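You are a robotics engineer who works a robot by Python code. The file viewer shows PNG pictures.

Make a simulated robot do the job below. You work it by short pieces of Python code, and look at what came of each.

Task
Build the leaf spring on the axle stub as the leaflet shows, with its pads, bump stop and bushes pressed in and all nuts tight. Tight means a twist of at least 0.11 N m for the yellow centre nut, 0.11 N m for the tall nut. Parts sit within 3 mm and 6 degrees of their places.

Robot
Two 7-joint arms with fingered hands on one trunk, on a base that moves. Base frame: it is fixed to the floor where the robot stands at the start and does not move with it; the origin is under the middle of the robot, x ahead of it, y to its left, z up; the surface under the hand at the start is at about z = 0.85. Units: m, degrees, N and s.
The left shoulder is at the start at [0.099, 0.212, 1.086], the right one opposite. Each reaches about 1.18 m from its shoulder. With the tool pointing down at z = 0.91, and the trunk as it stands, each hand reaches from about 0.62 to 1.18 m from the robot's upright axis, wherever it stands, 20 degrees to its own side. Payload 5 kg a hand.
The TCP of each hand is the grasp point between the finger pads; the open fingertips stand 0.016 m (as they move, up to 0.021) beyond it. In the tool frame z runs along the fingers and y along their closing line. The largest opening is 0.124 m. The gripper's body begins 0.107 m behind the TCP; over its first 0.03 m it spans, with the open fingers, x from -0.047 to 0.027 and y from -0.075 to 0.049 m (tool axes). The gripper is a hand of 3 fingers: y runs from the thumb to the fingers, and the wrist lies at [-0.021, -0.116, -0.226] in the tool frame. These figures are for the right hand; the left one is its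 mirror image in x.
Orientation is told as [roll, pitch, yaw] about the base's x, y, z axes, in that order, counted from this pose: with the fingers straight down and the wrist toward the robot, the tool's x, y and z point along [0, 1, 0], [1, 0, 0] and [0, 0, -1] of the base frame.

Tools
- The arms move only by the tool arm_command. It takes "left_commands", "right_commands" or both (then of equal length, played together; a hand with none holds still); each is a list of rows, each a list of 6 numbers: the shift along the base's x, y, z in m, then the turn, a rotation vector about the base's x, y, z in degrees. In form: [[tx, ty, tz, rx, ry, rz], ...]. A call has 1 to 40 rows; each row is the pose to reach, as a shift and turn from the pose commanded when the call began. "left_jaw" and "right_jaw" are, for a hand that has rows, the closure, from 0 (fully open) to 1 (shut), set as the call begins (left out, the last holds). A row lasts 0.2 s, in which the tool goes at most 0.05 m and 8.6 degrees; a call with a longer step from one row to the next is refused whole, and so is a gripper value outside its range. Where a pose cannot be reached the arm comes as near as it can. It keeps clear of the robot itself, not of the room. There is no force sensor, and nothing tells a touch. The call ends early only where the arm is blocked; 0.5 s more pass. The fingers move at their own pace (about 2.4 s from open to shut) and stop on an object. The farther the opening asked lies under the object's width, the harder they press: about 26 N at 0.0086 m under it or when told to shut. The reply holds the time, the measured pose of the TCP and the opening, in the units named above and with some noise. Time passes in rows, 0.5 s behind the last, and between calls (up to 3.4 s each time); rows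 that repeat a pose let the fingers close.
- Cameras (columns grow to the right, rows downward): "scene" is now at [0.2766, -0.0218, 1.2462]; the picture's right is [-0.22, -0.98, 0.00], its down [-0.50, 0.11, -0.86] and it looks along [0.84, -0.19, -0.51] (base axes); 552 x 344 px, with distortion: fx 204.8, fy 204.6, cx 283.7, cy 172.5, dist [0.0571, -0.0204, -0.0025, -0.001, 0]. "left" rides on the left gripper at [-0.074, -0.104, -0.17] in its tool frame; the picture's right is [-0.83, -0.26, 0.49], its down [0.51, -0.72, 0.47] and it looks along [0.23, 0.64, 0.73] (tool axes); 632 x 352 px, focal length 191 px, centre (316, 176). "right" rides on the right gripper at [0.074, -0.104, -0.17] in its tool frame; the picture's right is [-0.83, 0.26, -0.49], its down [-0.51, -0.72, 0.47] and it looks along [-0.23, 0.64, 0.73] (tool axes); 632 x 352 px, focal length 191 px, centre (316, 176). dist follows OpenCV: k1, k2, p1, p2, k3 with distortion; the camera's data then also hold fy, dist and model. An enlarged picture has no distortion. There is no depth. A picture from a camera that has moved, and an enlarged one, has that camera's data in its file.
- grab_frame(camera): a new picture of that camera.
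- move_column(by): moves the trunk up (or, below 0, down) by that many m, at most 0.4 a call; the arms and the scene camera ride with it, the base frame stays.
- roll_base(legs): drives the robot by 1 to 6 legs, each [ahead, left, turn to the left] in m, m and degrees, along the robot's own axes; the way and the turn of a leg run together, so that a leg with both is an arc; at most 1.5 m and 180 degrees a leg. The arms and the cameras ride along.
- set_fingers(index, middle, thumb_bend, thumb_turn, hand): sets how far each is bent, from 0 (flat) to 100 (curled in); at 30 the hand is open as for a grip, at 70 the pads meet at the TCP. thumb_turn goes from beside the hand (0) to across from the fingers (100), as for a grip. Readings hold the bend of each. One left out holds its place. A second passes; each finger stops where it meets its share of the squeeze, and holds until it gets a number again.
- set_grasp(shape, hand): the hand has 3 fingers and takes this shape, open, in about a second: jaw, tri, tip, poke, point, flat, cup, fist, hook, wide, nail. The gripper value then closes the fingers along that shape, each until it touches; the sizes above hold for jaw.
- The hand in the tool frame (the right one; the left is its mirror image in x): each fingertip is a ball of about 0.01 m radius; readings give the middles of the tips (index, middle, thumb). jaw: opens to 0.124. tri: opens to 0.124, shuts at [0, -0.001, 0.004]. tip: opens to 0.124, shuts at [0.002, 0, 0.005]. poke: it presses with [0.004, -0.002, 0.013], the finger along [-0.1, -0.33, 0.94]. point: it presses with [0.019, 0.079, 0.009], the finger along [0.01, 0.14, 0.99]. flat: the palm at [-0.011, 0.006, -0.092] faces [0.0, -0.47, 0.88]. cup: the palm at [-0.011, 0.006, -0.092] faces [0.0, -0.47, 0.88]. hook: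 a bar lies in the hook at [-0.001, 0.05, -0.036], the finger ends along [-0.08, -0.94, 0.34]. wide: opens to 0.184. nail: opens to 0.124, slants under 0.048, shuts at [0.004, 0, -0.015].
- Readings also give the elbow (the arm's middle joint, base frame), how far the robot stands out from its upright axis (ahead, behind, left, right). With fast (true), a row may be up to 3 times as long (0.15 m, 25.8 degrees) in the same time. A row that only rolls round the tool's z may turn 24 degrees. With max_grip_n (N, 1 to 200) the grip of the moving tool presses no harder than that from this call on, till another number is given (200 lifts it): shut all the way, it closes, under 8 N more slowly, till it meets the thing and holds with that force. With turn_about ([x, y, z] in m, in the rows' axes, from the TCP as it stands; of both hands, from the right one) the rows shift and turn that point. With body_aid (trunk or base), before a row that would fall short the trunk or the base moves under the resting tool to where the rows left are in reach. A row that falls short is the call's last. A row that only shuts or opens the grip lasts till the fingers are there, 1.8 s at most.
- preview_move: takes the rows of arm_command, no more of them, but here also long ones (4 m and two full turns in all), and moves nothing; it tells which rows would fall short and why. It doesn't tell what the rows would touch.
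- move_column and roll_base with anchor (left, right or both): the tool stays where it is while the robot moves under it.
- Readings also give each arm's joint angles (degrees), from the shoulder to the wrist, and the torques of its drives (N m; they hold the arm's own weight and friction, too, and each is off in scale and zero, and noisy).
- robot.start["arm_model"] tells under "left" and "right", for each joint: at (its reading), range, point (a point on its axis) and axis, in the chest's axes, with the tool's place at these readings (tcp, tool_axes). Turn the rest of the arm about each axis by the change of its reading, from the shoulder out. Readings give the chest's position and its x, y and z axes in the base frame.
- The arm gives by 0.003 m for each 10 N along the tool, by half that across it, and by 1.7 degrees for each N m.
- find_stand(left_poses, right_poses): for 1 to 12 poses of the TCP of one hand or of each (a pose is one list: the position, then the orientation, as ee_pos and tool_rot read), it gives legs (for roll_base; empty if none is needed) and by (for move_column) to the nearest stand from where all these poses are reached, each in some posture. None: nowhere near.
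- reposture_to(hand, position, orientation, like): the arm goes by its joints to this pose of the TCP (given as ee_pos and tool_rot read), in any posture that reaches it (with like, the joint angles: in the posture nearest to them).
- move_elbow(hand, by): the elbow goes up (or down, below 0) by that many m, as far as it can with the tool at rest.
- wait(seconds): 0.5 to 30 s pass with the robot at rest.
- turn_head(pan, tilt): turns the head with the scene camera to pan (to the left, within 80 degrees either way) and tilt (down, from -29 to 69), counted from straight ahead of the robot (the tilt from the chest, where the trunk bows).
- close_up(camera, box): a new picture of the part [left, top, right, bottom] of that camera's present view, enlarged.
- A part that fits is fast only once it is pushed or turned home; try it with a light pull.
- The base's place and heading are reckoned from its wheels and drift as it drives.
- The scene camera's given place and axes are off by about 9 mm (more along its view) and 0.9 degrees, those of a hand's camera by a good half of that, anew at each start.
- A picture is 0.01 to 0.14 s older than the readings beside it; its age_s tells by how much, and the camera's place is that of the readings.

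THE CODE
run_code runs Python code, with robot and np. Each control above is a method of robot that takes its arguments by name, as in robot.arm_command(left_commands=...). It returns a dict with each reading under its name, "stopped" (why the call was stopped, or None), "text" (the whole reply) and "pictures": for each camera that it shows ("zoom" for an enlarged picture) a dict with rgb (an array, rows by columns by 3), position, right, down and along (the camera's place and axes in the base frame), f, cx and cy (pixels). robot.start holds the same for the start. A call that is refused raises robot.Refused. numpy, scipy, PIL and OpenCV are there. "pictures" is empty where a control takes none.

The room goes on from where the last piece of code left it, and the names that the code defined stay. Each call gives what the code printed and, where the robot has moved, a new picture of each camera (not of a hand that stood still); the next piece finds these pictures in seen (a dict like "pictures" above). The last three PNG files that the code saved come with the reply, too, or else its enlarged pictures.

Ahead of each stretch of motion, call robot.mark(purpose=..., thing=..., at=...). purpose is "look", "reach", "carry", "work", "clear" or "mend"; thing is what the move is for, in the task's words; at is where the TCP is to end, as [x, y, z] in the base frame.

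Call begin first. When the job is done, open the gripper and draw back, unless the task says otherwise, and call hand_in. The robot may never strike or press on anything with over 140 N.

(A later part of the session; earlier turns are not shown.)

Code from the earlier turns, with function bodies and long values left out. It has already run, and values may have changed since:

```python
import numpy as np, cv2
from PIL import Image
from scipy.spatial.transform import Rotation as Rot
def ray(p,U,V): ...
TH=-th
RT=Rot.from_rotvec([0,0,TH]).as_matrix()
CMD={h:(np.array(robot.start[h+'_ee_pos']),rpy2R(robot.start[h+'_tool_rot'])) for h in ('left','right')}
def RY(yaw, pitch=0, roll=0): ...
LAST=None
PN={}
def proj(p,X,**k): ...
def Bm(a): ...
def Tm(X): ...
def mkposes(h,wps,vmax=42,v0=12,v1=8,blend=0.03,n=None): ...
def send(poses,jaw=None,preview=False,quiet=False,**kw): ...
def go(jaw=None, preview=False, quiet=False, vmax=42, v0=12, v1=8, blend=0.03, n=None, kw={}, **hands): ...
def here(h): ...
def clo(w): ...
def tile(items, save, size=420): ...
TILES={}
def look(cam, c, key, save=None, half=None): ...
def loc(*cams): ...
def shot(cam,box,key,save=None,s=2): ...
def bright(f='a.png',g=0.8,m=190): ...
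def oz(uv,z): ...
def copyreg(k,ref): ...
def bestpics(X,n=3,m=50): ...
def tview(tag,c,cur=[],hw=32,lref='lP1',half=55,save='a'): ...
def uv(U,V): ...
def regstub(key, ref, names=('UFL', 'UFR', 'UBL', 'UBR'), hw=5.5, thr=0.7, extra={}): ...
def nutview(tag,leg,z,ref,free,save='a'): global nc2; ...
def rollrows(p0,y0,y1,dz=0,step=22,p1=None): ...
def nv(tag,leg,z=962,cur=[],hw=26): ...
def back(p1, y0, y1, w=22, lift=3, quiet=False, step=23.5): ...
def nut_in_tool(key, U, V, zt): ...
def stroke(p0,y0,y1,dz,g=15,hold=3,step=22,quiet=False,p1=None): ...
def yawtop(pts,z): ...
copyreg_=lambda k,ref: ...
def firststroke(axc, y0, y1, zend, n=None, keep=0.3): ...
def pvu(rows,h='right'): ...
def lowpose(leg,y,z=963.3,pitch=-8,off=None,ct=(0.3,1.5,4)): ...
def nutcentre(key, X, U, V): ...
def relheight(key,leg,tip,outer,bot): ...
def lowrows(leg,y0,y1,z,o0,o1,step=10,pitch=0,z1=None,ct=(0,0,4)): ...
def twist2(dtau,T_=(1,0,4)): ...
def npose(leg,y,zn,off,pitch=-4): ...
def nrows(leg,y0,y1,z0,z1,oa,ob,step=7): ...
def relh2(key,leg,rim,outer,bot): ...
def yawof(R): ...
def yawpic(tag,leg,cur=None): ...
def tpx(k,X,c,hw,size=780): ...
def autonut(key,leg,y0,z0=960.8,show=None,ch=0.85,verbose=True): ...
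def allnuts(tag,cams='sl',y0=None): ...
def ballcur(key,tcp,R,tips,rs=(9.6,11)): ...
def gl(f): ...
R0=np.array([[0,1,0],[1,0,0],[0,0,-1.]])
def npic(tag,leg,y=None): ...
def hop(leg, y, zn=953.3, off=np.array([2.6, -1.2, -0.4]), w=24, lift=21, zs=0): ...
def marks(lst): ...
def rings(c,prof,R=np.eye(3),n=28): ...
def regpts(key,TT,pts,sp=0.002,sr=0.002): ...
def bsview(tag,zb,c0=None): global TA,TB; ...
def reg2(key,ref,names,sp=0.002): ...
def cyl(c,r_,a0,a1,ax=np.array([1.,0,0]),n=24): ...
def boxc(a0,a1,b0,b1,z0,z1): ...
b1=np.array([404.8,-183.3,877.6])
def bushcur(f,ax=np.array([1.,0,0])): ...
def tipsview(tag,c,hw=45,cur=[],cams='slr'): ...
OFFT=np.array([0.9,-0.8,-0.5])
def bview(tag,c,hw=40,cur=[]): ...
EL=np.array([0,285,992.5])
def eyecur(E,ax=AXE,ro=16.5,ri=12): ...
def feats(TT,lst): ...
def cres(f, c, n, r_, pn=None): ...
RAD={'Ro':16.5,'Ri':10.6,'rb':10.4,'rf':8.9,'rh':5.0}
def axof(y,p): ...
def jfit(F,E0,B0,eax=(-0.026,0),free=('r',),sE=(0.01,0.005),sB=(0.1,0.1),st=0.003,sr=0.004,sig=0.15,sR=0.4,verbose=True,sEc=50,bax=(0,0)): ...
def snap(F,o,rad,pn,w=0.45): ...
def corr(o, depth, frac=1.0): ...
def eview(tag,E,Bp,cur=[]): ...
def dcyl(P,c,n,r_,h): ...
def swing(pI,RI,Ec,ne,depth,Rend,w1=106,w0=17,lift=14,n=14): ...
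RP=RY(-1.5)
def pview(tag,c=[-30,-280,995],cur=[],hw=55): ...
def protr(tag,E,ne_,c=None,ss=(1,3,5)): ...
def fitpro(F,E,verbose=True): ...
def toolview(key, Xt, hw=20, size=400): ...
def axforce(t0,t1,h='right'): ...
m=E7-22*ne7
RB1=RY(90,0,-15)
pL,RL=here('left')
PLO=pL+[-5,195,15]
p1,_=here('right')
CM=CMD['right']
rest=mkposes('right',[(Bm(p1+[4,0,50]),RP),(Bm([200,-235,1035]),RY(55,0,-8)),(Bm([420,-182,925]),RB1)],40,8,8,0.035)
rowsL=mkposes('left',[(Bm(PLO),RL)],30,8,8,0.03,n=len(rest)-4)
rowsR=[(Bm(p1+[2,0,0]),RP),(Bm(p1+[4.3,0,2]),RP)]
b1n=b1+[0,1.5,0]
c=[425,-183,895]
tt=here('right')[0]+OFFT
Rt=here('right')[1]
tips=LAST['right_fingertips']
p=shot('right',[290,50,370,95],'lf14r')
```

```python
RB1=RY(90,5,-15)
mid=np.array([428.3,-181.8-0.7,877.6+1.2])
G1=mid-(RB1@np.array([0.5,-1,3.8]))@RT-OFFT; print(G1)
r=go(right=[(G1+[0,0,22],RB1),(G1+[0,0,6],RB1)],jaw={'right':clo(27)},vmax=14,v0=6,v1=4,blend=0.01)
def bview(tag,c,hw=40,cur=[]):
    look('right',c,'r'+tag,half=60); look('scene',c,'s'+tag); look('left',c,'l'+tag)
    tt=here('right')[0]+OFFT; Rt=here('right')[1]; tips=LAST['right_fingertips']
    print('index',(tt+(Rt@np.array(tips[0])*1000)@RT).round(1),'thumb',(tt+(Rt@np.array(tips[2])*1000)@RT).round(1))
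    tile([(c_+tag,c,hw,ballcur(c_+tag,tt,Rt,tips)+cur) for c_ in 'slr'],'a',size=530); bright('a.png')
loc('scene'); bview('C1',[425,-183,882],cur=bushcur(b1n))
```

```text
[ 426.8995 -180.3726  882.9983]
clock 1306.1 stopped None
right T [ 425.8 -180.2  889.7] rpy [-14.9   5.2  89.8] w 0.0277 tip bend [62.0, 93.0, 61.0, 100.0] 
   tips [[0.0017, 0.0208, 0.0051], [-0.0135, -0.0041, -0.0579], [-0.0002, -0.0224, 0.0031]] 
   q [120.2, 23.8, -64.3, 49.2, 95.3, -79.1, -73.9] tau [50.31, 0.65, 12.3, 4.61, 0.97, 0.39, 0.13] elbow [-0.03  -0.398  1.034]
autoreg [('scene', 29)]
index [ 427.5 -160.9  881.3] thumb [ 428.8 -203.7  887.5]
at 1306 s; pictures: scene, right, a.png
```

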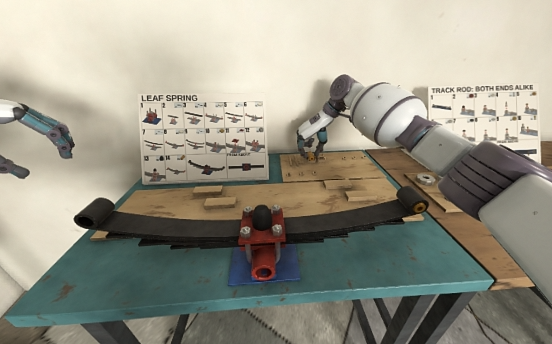

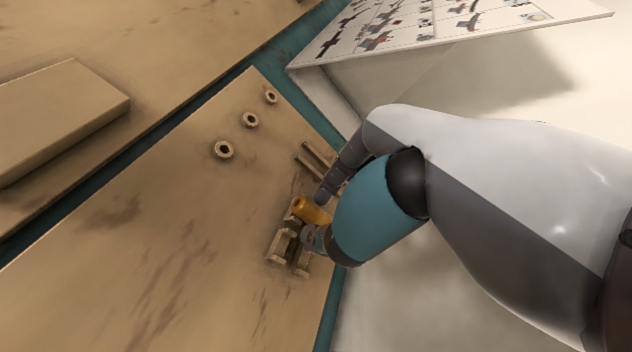

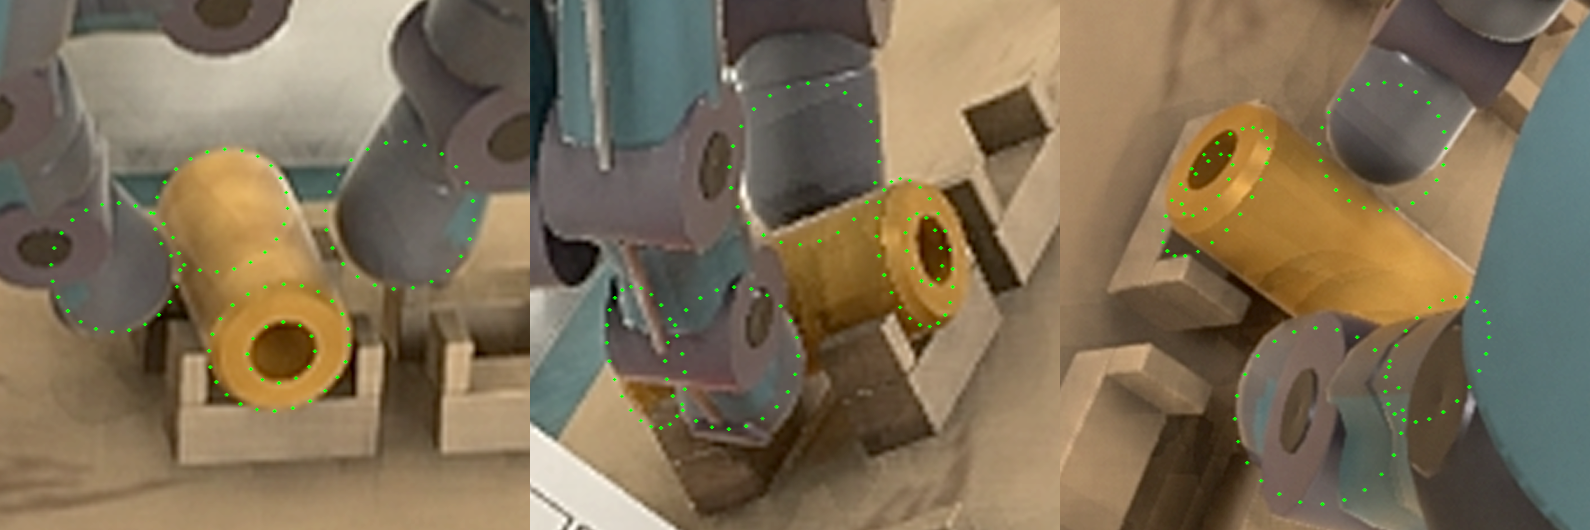

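```python
G1b=G1+[0,0.5,-0.2]
r=go(right=[(G1b,RB1)],vmax=5,v0=4,v1=3,quiet=True)
r=send({'right':[(Bm(G1b),RB1)]},jaw={'right':1.0},max_grip_n=14)
if 0.012<r['right_gripper_width']<0.023:
    robot.mark(purpose='carry',thing='second orange bush',at=list(Bm([-31,285,996])))
    r=go(right=[(G1b+[0,0,10],RB1),(G1b+[0,0,32],RB1)],vmax=12,v0=4,v1=6,blend=0.005)
loc('scene'); bview('C2',[425,-183,905],hw=45,cur=bushcur(b1n+[0,0,32]))
```

```text
clock 1307.9 stopped None
right T [ 425.1 -180.   884.8] rpy [-15.    5.1  89.8] w 0.0112 tip bend [63.0, 93.0, 66.0, 100.0] 
   tips [[0.0025, 0.017, 0.0058], [-0.012, -0.0042, -0.0577], [-0.0007, -0.019, 0.0037]] 
   q [119.8, 23.9, -64.3, 49.5, 95.0, -78.7, -73.8] tau [46.41, -0.29, 10.96, 4.83, 0.98, 0.18, 0.16] elbow [-0.03  -0.399  1.032]
autoreg [('scene', 31)]
index [ 426.9 -164.3  874.6] thumb [ 429.4 -199.9  880.6]
at 1308 s; pictures: scene, right, a.png
```

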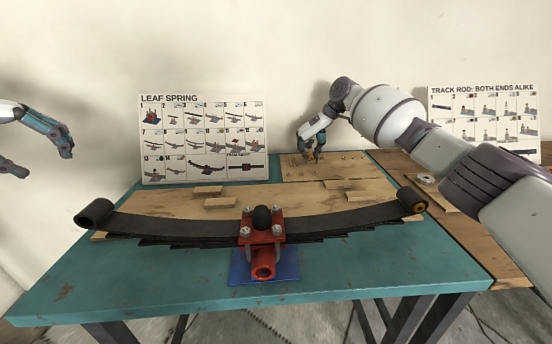

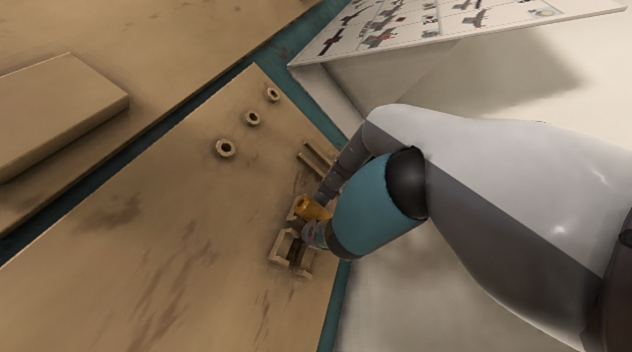

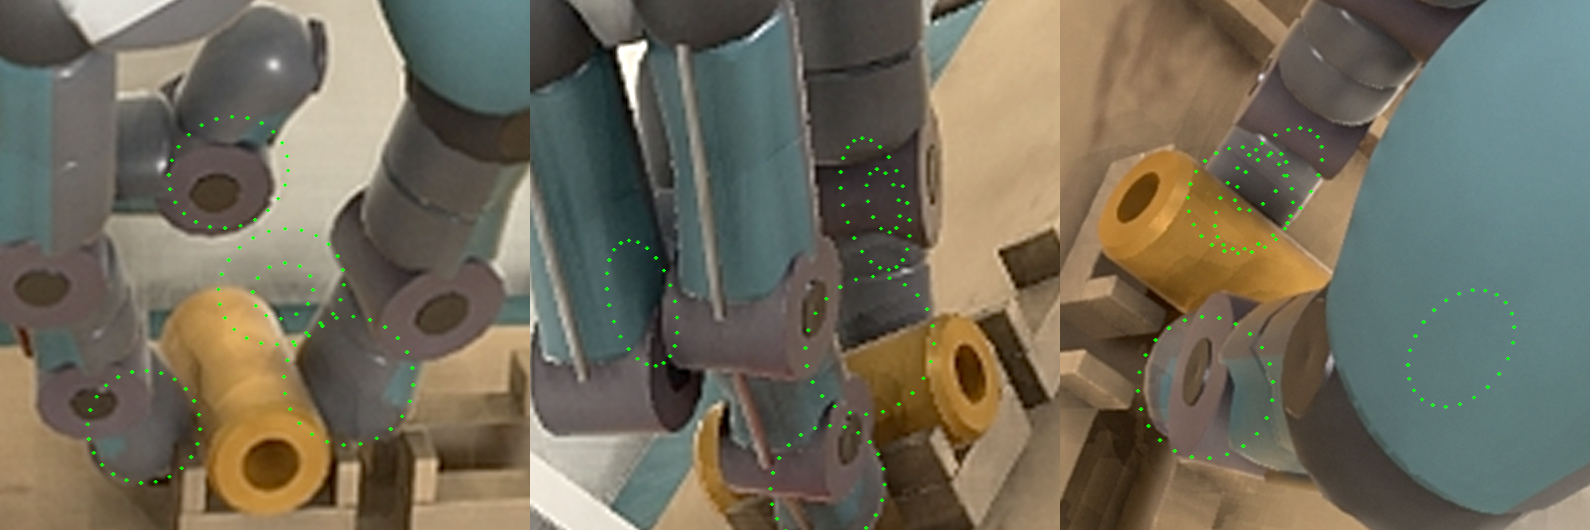

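```python
RB1e=RY(88.7,5,-15)
H2=np.array([-65,286.8,997.3])
robot.mark(purpose='carry',thing='second orange bush',at=list(Bm([-30,286,997])))
first=[(Bm(G1b+[0,0,z]),RB1) for z in (3,9,19)]
CM=CMD['right']; CMD['right']=first[-1]
rest=mkposes('right',[(Bm(G1b+[-10,0,70]),RB1),(Bm([240,-160,1020]),RB1),(Bm([40,100,1065]),RB1e),(Bm([-66,275,1055]),RB1e),(Bm(H2),RB1e)],40,14,5,0.04); CMD['right']=CM
r=send({'right':first+rest},preview=True)
if 'every row' in r['text']: r=send({'right':first+rest})
```

```text
27 rows: every row is in reach
right fingertips at the last pose, as now bent (base frame): [[0.721, 0.308, 0.99], [0.712, 0.295, 1.057], [0.708, 0.274, 0.996]]
clock 1313.7 stopped None
right T [-67.  288.4 997.3] rpy [-14.8   5.   88.7] w 0.0111 tip bend [65.0, 100.0, 66.0, 100.0] 
   tips [[0.0032, 0.0156, 0.006], [-0.0116, -0.0022, -0.0718], [-0.0007, -0.019, 0.0037]] 
   q [133.3, 2.9, -75.6, 110.5, 78.6, -75.1, 15.3] tau [34.06, 1.82, 17.19, -3.31, -0.67, 1.01, 0.22] elbow [-0.002 -0.225  1.137]
at 1314 s; pictures: scene, right
```

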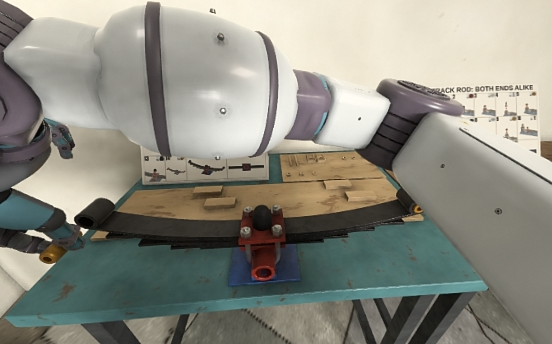

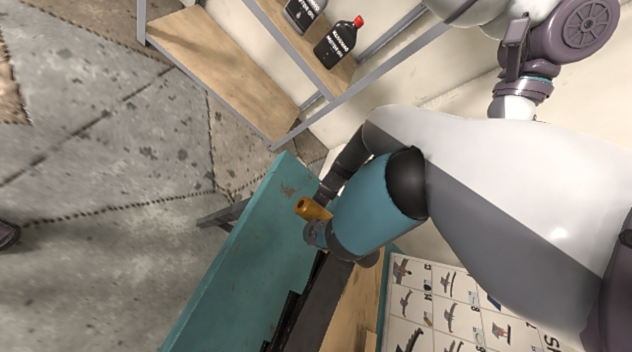

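```python
loc('scene')
EL=np.array([5.2,285,992.5]); Bq=H2+[3,-1,-4.7]
look('scene',EL+[-5,0,0],'sM1a',half=24); look('scene',Bq+[-5,0,0],'sM1b',half=26)
look('left',EL+[-40,0,0],'lM1',half=36)
look('right',Bq+[-5,-5,-4],'rM1b',half=32); look('right',EL+[12,-5,-10],'rM1a',half=32)
tile([('sM1a',EL,34,[]),('sM1b',Bq,34,[])],'a',size=780); bright('a.png',0.7); TA=dict(TILES)
tile([('rM1a',EL+[12,-5,-10],32,[]),('rM1b',Bq+[-5,-5,-4],32,[])],'b',size=780); bright('b.png',0.7); TB=dict(TILES)
tile([('lM1',EL,36,[]),('lM1',Bq,36,[])],'c',size=780); bright('c.png',0.7); TC=dict(TILES)
```

```text
autoreg [('scene', 34)]
at 1314 s; pictures: a.png, b.png, c.png
```

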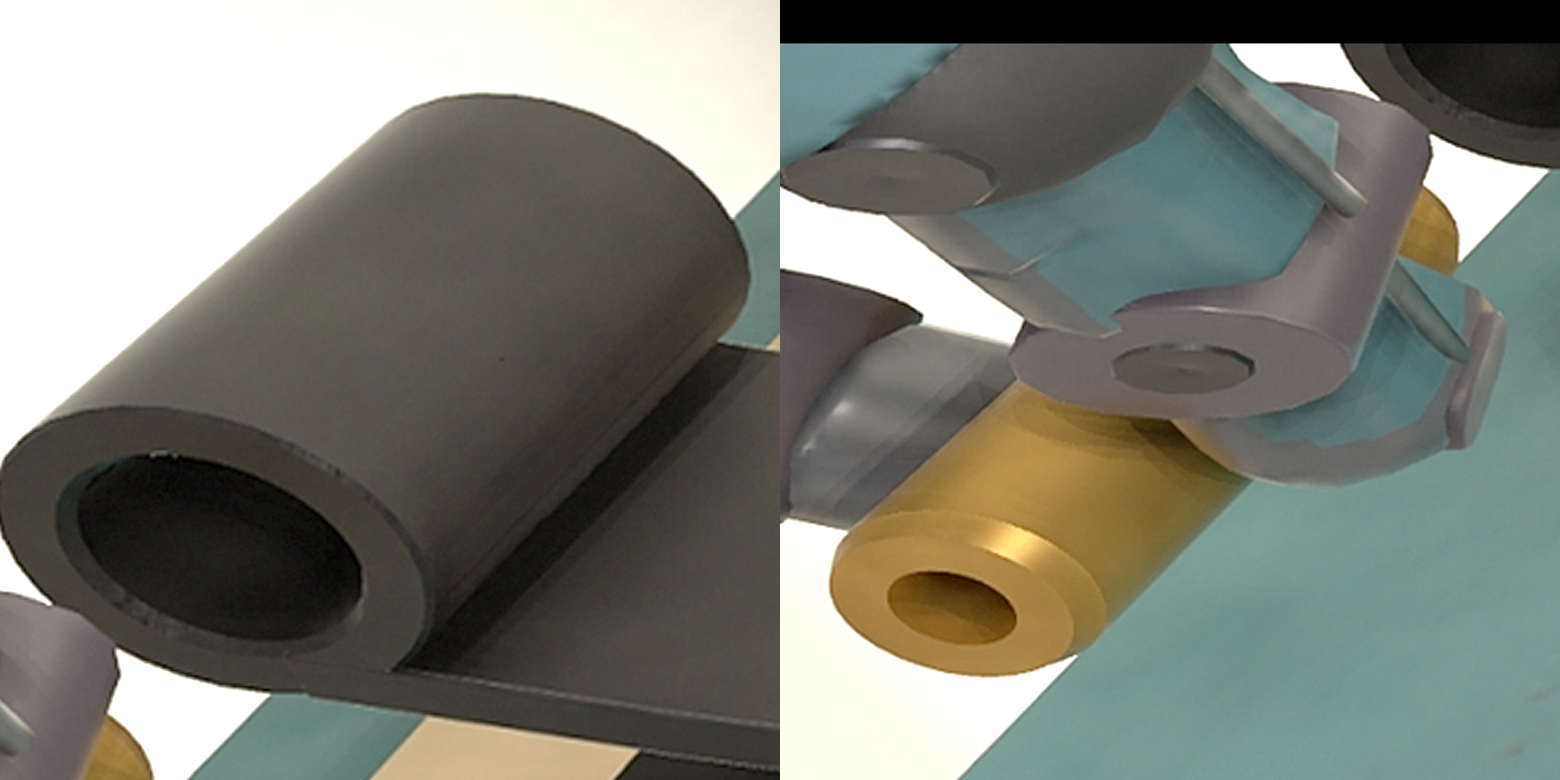

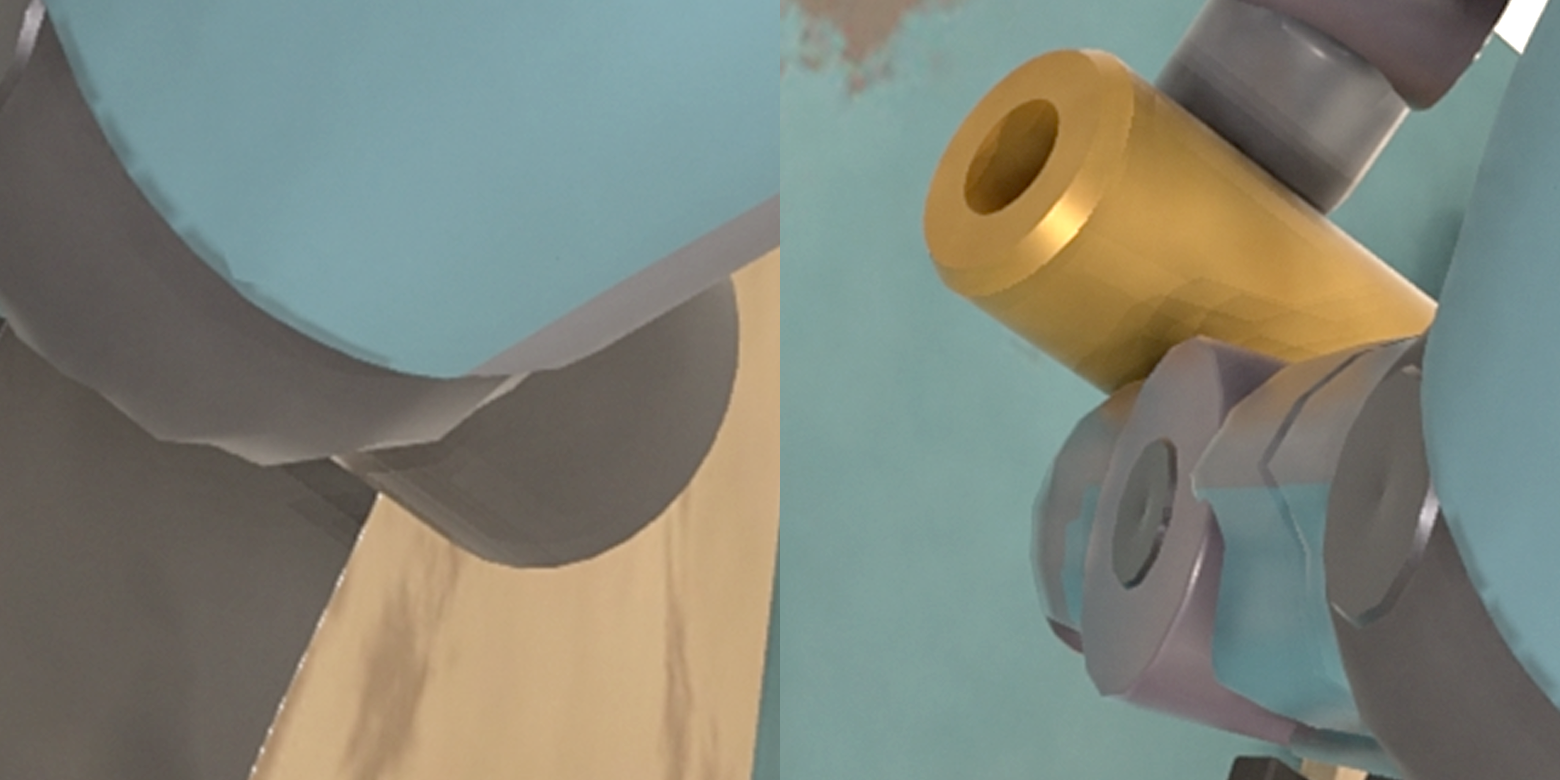

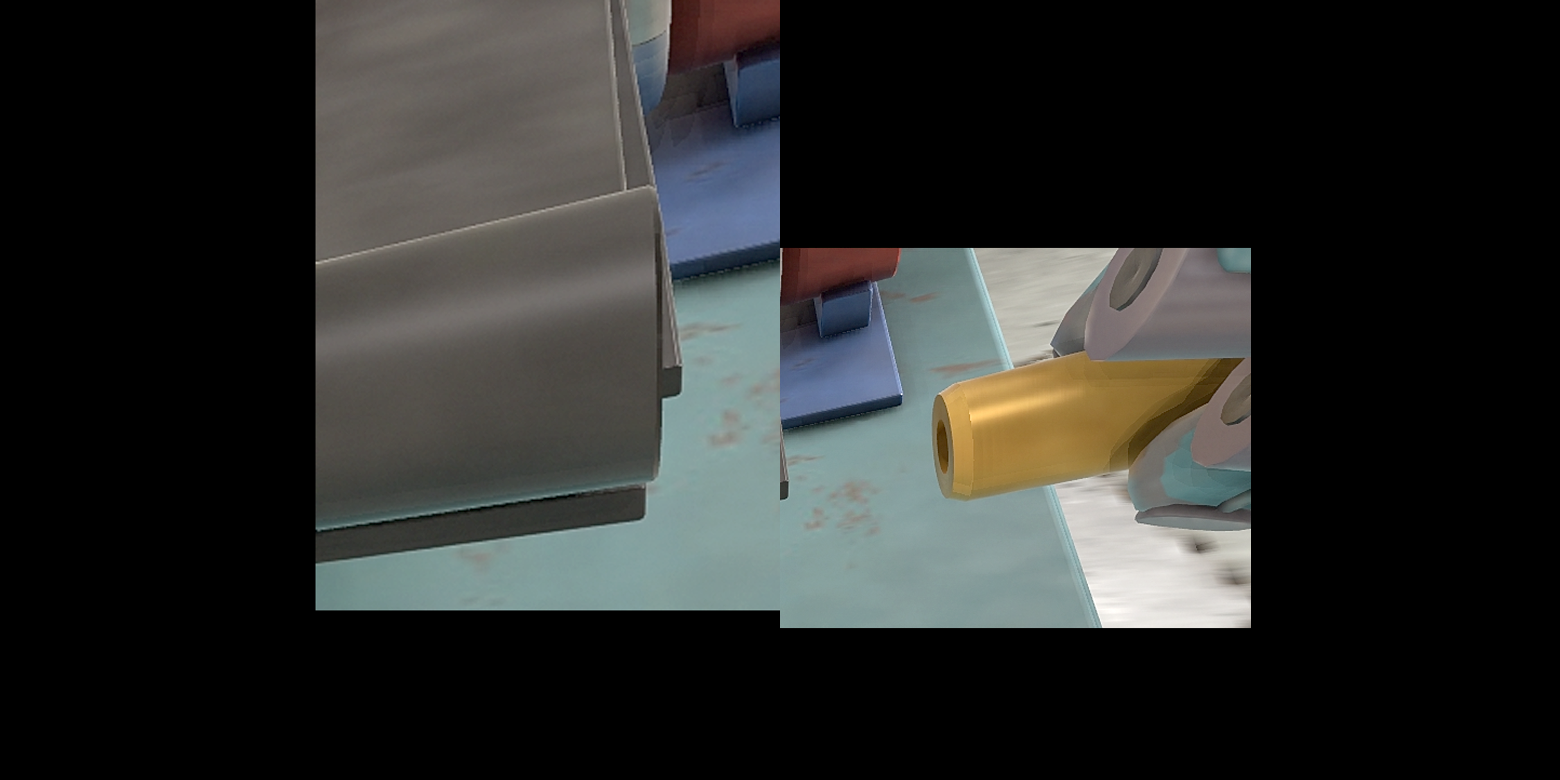

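```python
look('left',EL+[-22,0,0],'lM1',half=48)
def wide(key,c,hw,save,W=1560,H=800,cur=[],g=0.7):
    tile([(key,c,hw,cur)],save,size=W); im=Image.open(save+'.png'); im.crop((0,(W-H)//2,W,(W+H)//2)).save(save+'.png'); bright(save+'.png',g); return dict(TILES),(W-H)//2
TC,dv=wide('lM1',EL+[-22,0,0],55,'c')
```

```text
at 1314 s; pictures: c.png
```

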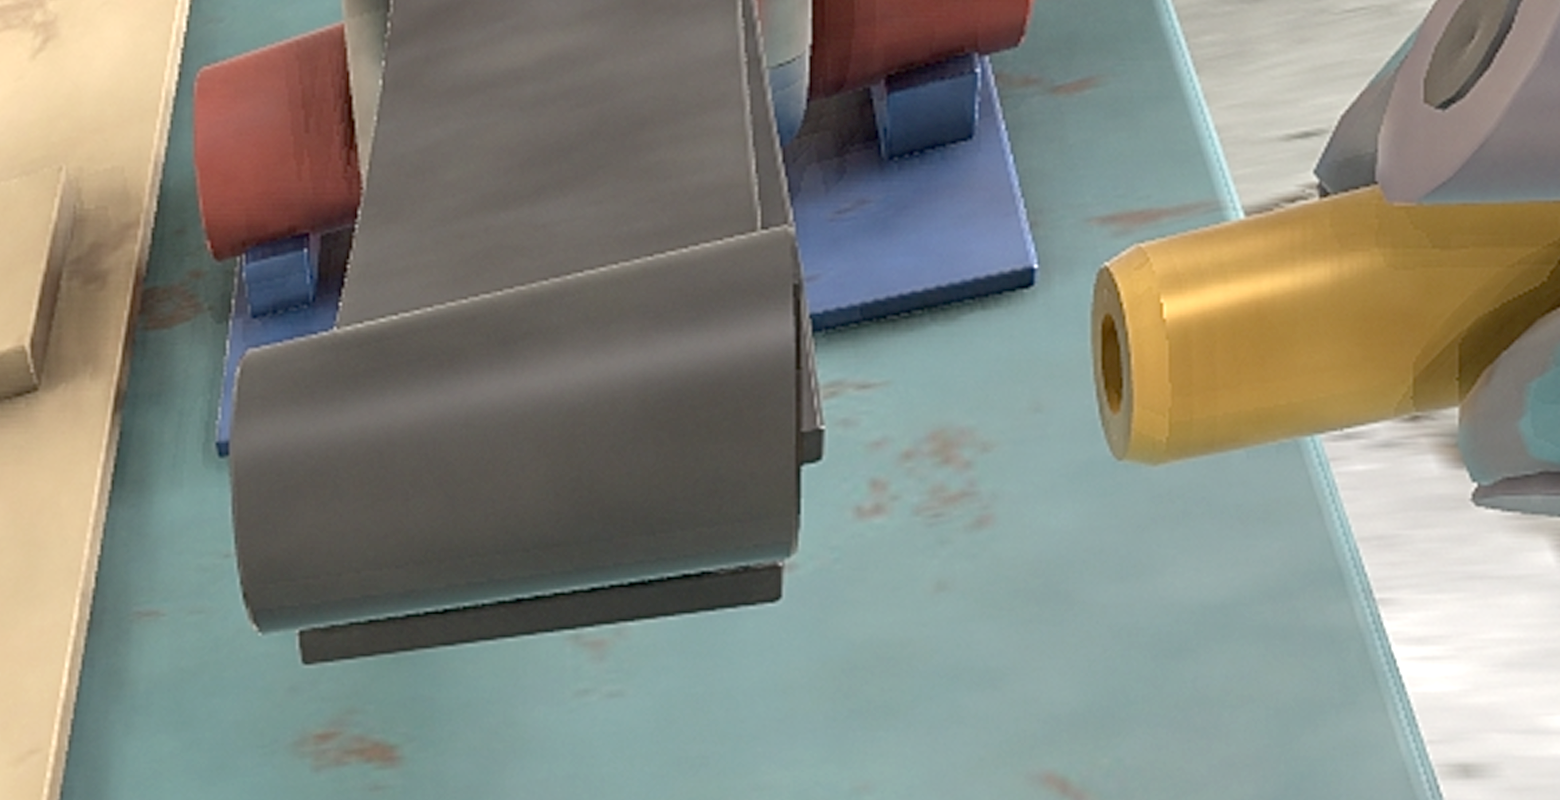

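```python
def sh(pts,dv): return [(u,v+dv) for u,v in pts]
FS=feats(TA,[('E','c',21.5,'Ro',[(420,104),(480,93),(560,104),(640,137),(710,193),(748,255),(742,305)]),('E','s',0,'Ro',[(350,158),(200,287),(100,372),(725,337)]),
 ('E','c',-21.5,'Ro',[(10,455),(15,555),(45,598),(150,662),(220,686),(280,693),(100,406),(200,413),(300,450),(380,505)]),('E','c',-21.2,'Ri',[(80,520),(100,570),(160,615),(250,640),(330,622),(362,580)]),
 ('B','s',0,'rb',[(860,522),(930,460),(1000,395),(1120,612),(1180,550),(1240,490)]),('B','c',-25,'rh',[(887,597),(905,576),(945,572),(995,590),(1016,618),(995,640),(950,642),(905,622)]),
 ('B','c',-25,'rf',[(830,588),(850,627),(910,665),(990,677),(1050,665)]),('B','c',-23.5,'rb',[(880,515),(940,511),(1010,524),(1075,565)]),('B','c',23.5,'rb',[(1435,195),(1455,222),(1459,245)])])
FRr=feats(TB,[('E','c',21.5,'Ro',[(480,558),(540,569),(610,550),(680,495),(725,410),(739,330)]),('E','s',0,'Ro',[(390,502),(440,535)]),
 ('B','s',0,'rb',[(1140,78),(1340,225),(1420,295),(980,308),(1040,348),(1100,388)]),('B','c',-25,'rh',[(964,192),(980,152),(1015,115),(1045,98),(1058,120),(1042,162),(1010,198),(980,213)]),
 ('B','c',-25,'rf',[(923,225),(940,165),(985,103),(1040,60),(1075,48)]),('B','c',-23.5,'rb',[(1134,105),(1118,165),(1075,235),(1015,280),(980,296)])])
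FL=feats(TC,[('E','s',0,'Ro',sh([(280,339),(450,301),(620,264),(760,233),(280,630),(450,606),(620,581),(770,560)],dv)),('E','c',21.7,'Ro',sh([(231,470),(236,400),(240,570)],dv)),
 ('B','s',0,'rb',sh([(1170,237),(1250,217),(1350,192),(1190,460),(1300,439),(1420,415)],dv)),('B','c',25,'rf',sh([(1092,340),(1097,285),(1103,430)],dv)),('B','c',25,'rh',sh([(1101,345),(1122,365)],dv))])
kwf=dict(sR=0.12,sEc=3,st=0.005,free=('r','l'),eax=(-0.02,0))
FM=FS+FRr+FL
o,rad,pn,rs=jfit(FM,EL,Bq,**kwf); FM=snap(FM,o,rad,pn,w=0.35); o,rad,pn,rs=jfit(FM,EL,Bq,**kwf); print(rs.round(1))
FM=[f for f,e in zip(FM,rs) if abs(e)<0.3]; o,rad,pn,rs=jfit(FM,EL,Bq,**kwf)
for q in pn: PN[q]=pn[q]
BREL=[-2,0.8,4.7]
p2,R2=corr(o,-2.5); print(p2,Rot.from_matrix(R2@R0.T).as_euler('xyz',degrees=True)-[0,0,np.degrees(TH)])
```

```text
eye [  3.06 282.23 994.67] [ 1.    -0.026 -0.001] bush [-63.84 283.98 993.46] [ 0.998  0.039 -0.047] {'Ro': np.float64(16.73), 'Ri': np.float64(10.67), 'rb': np.float64(10.4), 'rf': np.float64(9.29), 'rh': np.float64(4.78)}
tip depth, off b, off z, yaw, pitch [-20.01   1.63  -2.43   3.69  -2.65] +- [0.18 0.18 0.16 0.23 0.27] rms 0.248 max 1.27
cam [-1.8 -3.3  0.7] [0.04 0.13 0.1 ]
cam [ 2.5 -2.8  0.7] [ 0.05  0.1  -0.19]
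eye [  2.73 281.89 994.99] [ 1.    -0.022 -0.   ] bush [-64.29 283.37 993.8 ] [ 0.998  0.042 -0.052] {'Ro': np.float64(16.83), 'Ri': np.float64(10.64), 'rb': np.float64(10.44), 'rf': np.float64(9.24), 'rh': np.float64(4.81)}
tip depth, off b, off z, yaw, pitch [-20.12   1.58  -2.51   3.68  -2.98] +- [0.18 0.18 0.16 0.23 0.26] rms 0.219 max 1.41
cam [-2.2 -3.4  1.2] [0.03 0.12 0.07]
cam [ 2.3 -3.4  1. ] [ 0.04  0.1  -0.13]
[-0.1  0.   0.1  0.1  0.1  0.  -0.  -0.2 -0.1 -0.  -0.1 -0.  -0.   0.   0.1  0.1 -0.1  0.   0.  -0.  -0.1  0.1 -0.  -0.  -0.  -0.5  0.1  0.  -0.  -0.  -0.
 -0.  -0.   0.1 -0.  -0.1 -0.1 -0.   0.2  0.1  0.1 -0.  -0.   0.   0.1  0.2  0.1  0.2  0.2  0.2  0.  -0.1 -0.4 -0.  -0.   0.   0.   0.  -0.  -0.1 -0.  -0.1
 -0.  -0.1 -0.1 -0.1 -0.   0.2  0.2 -0.3  0.1 -0.1 -0.2 -0.6 -0.1  0.1  0.  -0.4 -0.   0.   0.2  0.1  0.1  0.1  0.   0.2 -0.   0.   0.1  0.1  0.3  0.2 -0.1
  0.1 -0.4 -0.   0.1 -0.1  0.  -0.1 -0.1  0.2 -0.8  0.1 -0.3  0.4  1.4]
eye [  2.34 281.46 995.32] [ 1.    -0.022 -0.001] bush [-64.72 282.83 994.17] [ 0.997  0.045 -0.058] {'Ro': np.float64(16.78), 'Ri': np.float64(10.68), 'rb': np.float64(10.42), 'rf': np.float64(9.23), 'rh': np.float64(4.8)}
tip depth, off b, off z, yaw, pitch [-20.17   1.57  -2.62   3.82  -3.27] +- [0.19 0.18 0.17 0.25 0.27] rms 0.096 max 0.29
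cam [-2.2 -5.   0.6] [ 0.02  0.13 -0.01]
cam [ 2.1 -3.8  1. ] [ 0.02  0.08 -0.08]
[-47.6367 286.6551 998.3601] [-18.284    4.8819  84.5989]
at 1314 s; pictures: none, as the robot has not moved
```

```python
(EL1,nL),_=o['E'],o['B']
r=go(right=[(p2,R2)],vmax=8,v0=5,v1=3)
def lview2(tag,Bp,cur=[]):
    loc('scene'); look('scene',EL1+[-10,0,0],'s'+tag+'a',half=24); look('scene',Bp+[-5,0,0],'s'+tag+'b',half=26)
    look('left',EL1+[-20,0,0],'l'+tag,half=44); copyreg('l'+tag,'lM1')
    tile([('s'+tag+'a',EL1,34,cur),('s'+tag+'b',Bp,34,cur)],'a',size=780); bright('a.png',0.7); Ta=dict(TILES)
    Tc,dv=wide('l'+tag,EL1+[-20,0,0],50,'c',cur=cur); return Ta,Tc,dv
Bp=EL1+nL*(-22-2.5-25)
TA,TC,dv=lview2('M2',Bp)
```

```text
clock 1314.9 stopped None
right T [-49.2 287.2 999.5] rpy [-18.3   5.2  84.2] w 0.0111 tip bend [65.0, 100.0, 66.0, 100.0] 
   tips [[0.0032, 0.0156, 0.006], [-0.0116, -0.0022, -0.0718], [-0.0007, -0.019, 0.0037]] 
   q [134.7, 2.9, -76.8, 110.4, 74.8, -76.4, 18.6] tau [34.02, 2.38, 16.29, -4.41, -0.81, 0.74, 0.06] elbow [-0.003 -0.227  1.148]
autoreg [('scene', 30)]
at 1315 s; pictures: scene, right, a.png, c.png
```

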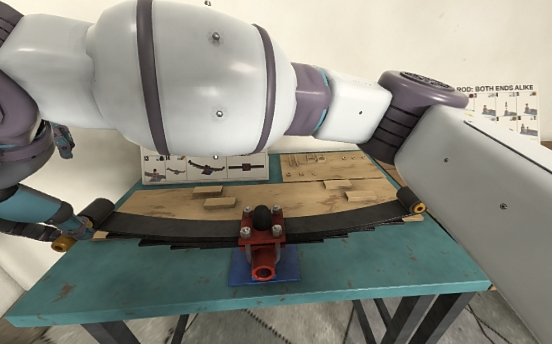

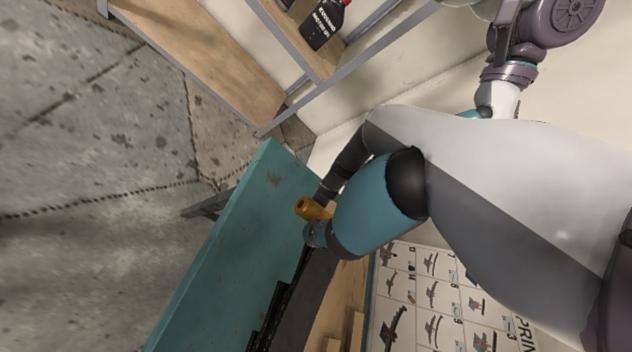

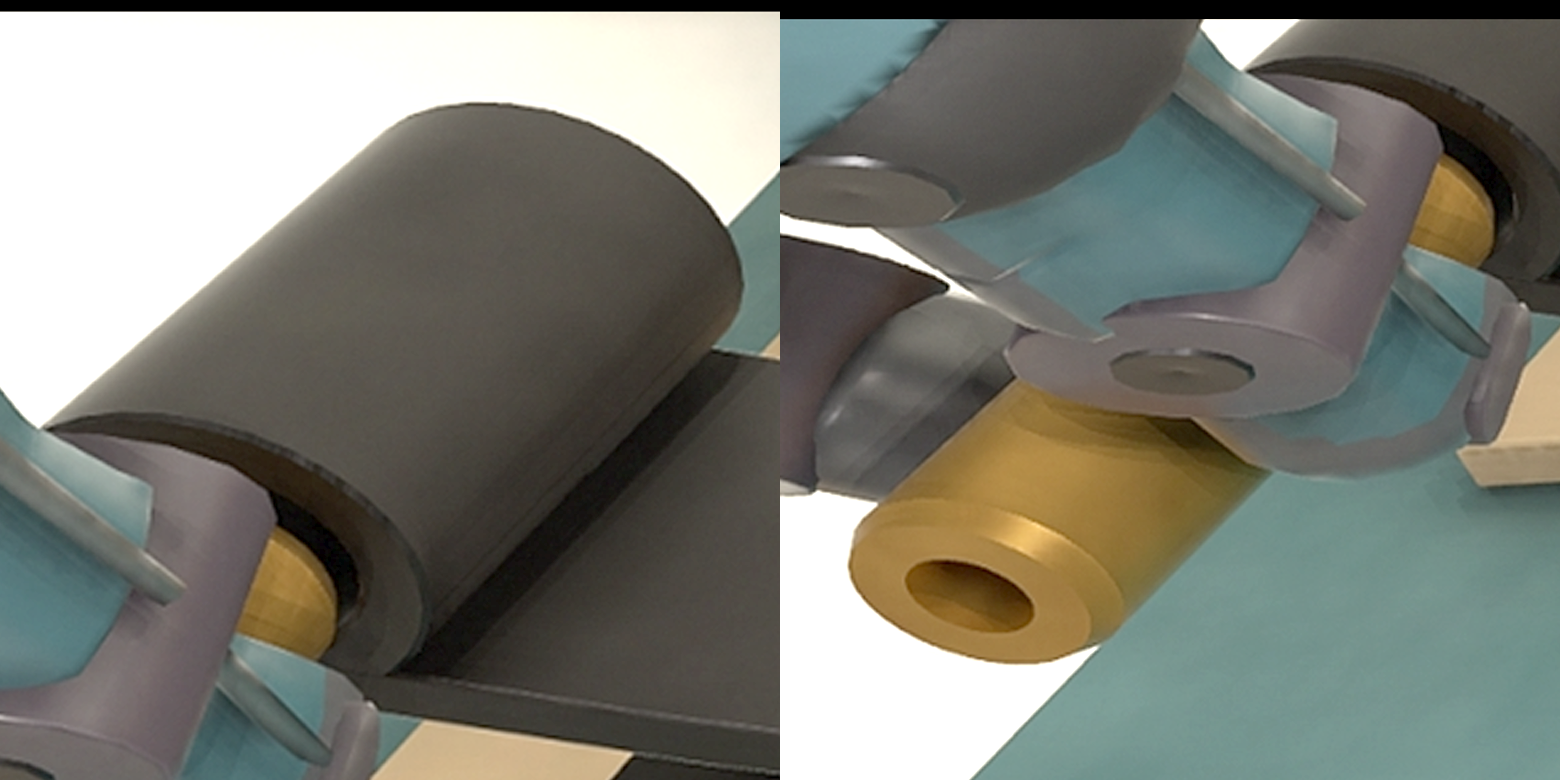

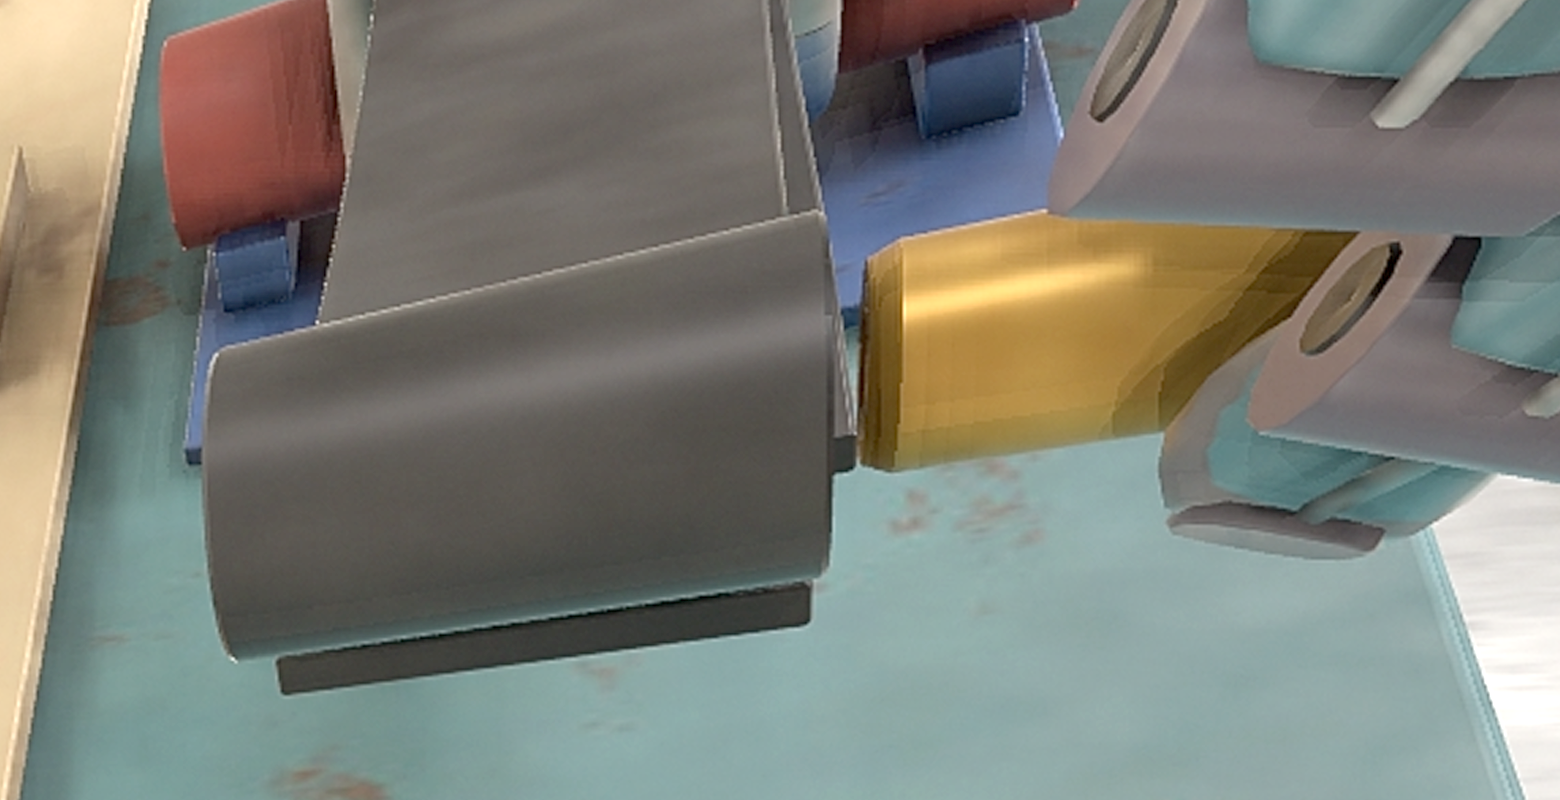

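```python
FS=feats(TA,[('E','c',21.5,'Ro',[(420,113),(480,102),(560,113),(640,148),(705,203),(741,262),(737,312)]),('E','s',0,'Ro',[(340,168),(200,291),(100,380),(720,343)]),
 ('E','c',-21.5,'Ro',[(100,414),(200,421),(300,458),(380,515)]),
 ('B','s',0,'rb',[(890,494),(950,441),(1005,390),(1140,603),(1200,540),(1260,476)]),('B','c',-25,'rh',[(905,581),(922,563),(960,560),(1010,579),(1033,607),(1012,628),(968,630),(922,608)]),
 ('B','c',-25,'rf',[(849,567),(870,608),(930,648),(1010,664),(1065,656)]),('B','c',-23.5,'rb',[(900,500),(960,499),(1030,517),(1095,560)]),('B','c',23.5,'rb',[(1460,165),(1485,195),(1494,230)])])
FL=feats(TC,[('E','s',0,'Ro',sh([(260,336),(450,293),(620,256),(790,218),(260,657),(450,629),(620,604),(790,580)],dv)),('E','c',21.7,'Ro',sh([(203,470),(209,390),(215,590)],dv)),
 ('B','s',0,'rb',sh([(920,236),(980,223),(1040,211),(920,467),(1020,452),(1140,435)],dv))])
RAD.update(Ro=16.75,rb=10.42,rf=9.23,rh=4.8)
kwf=dict(sR=0.05,sEc=0.5,st=0.002,sr=0.002,free=('l',),eax=(-0.022,0),sE=(0.004,0.003))
def full(F,E0,B0,**k):
    o,rad,pn,rs=jfit(F,E0,B0,verbose=False,**k); F=snap(F,o,rad,pn,w=0.35); o,rad,pn,rs=jfit(F,E0,B0,verbose=False,**k)
    F=[f for f,e in zip(F,rs) if abs(e)<0.3]; o,rad,pn,rs=jfit(F,E0,B0,**k); return o,F,pn
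o,FM2,pn=full(FS+FL,EL1,Bp,**kwf); print(len(FS+FL),len(FM2))
p3,R3=corr(o,-2.5); print(p3,here('right')[0],Rot.from_matrix(R3@R0.T).as_euler('xyz',degrees=True)-[0,0,np.degrees(TH)])
```

```text
eye [  2.14 281.2  995.27] [ 1.    -0.024 -0.001] bush [-46.7  280.28 996.22] [ 1.    -0.021  0.012] {'Ro': np.float64(16.73), 'Ri': np.float64(10.7), 'rb': np.float64(10.44), 'rf': np.float64(9.23), 'rh': np.float64(4.81)}
tip depth, off b, off z, yaw, pitch [-1.81 -2.01  1.22  0.19  0.71] +- [0.18 0.18 0.17 0.28 0.35] rms 0.092 max 0.21
cam [-2.1 -5.1  0.6] [ 0.01  0.1  -0.01]
58 55
[-48.2192 288.7766 997.4744] [-47.6367 286.6551 998.3601] [-17.5722   4.9327  84.465 ]
at 1315 s; pictures: none, as the robot has not moved
```

```python
def pt3(f,o,rad=RAD):
    obj,kind,s_,rn,k,u,v=f; c,n=o[obj]; C,d=ray(k,u,v); C=Tm(C); d=d@RT
    if kind=='s':
        t=np.linalg.lstsq(np.c_[d,-n],c-C,rcond=None)[0]; return C+d*t[0]
    c2=c+n*s_; P=C+d*((c2-C)@n)/(d@n); w=P-c2; return c2+w/np.linalg.norm(w)*rad[rn]
def retrack(F,o,dB,tag,old,keepB=lambda f,P:True,w=1.2,**k):
    o2={'E':o['E'],'B':(o['B'][0]+dB,o['B'][1])}; G=[]
    for f in F:
        P=pt3(f,o)+(dB if f[0]=='B' else 0); key=f[4].replace(old,tag)
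        if keepB(f,P): G.append(f[:4]+[key]+list(proj(key,Bm(P))))
    G=snap(G,o2,RAD,{},w=w); k=dict(k,bax=(o['B'][1][1],o['B'][1][2]))
    o3,F3,pn=full(G,o['E'][0],o2['B'][0],**k); print(len(G),len(F3)); return o3,F3
pc,Rc=here('right'); dB=np.array([0,2.0,-1.2])
r=send({'right':[(Bm(pc+dB*0.6),R2),(Bm(pc+dB),R2)]})
TA,TC,dv=lview2('M3',Bp)
o3,FM3=retrack(FM2,o,dB*0.7,'M3','M2',**kwf)
```

```text
clock 1315.6 stopped None
right T [-48.4 289.6 997.5] rpy [-18.3   5.3  84.4] w 0.0111 tip bend [65.0, 100.0, 66.0, 100.0] 
   tips [[0.0032, 0.0156, 0.006], [-0.0116, -0.0022, -0.0718], [-0.0007, -0.019, 0.0037]] 
   q [134.6, 2.6, -76.9, 110.1, 74.6, -76.3, 18.5] tau [35.18, 2.61, 18.18, -3.69, -0.77, 0.84, -0.02] elbow [-0.002 -0.224  1.143]
autoreg [('scene', 31)]
eye [  2.29 281.38 995.22] [ 1.    -0.024 -0.001] bush [-45.76 282.26 994.83] [ 1.    -0.009 -0.004] {'Ro': np.float64(16.75), 'Ri': np.float64(10.7), 'rb': np.float64(10.4), 'rf': np.float64(9.2), 'rh': np.float64(4.79)}
tip depth, off b, off z, yaw, pitch [-1.07  0.11 -0.52  0.84 -0.21] +- [0.2  0.19 0.17 0.3  0.37] rms 0.094 max 0.29
cam [-2.1 -6.  -0. ] [ 0.01  0.1  -0.02]
55 51
at 1316 s; pictures: scene, a.png, c.png
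```

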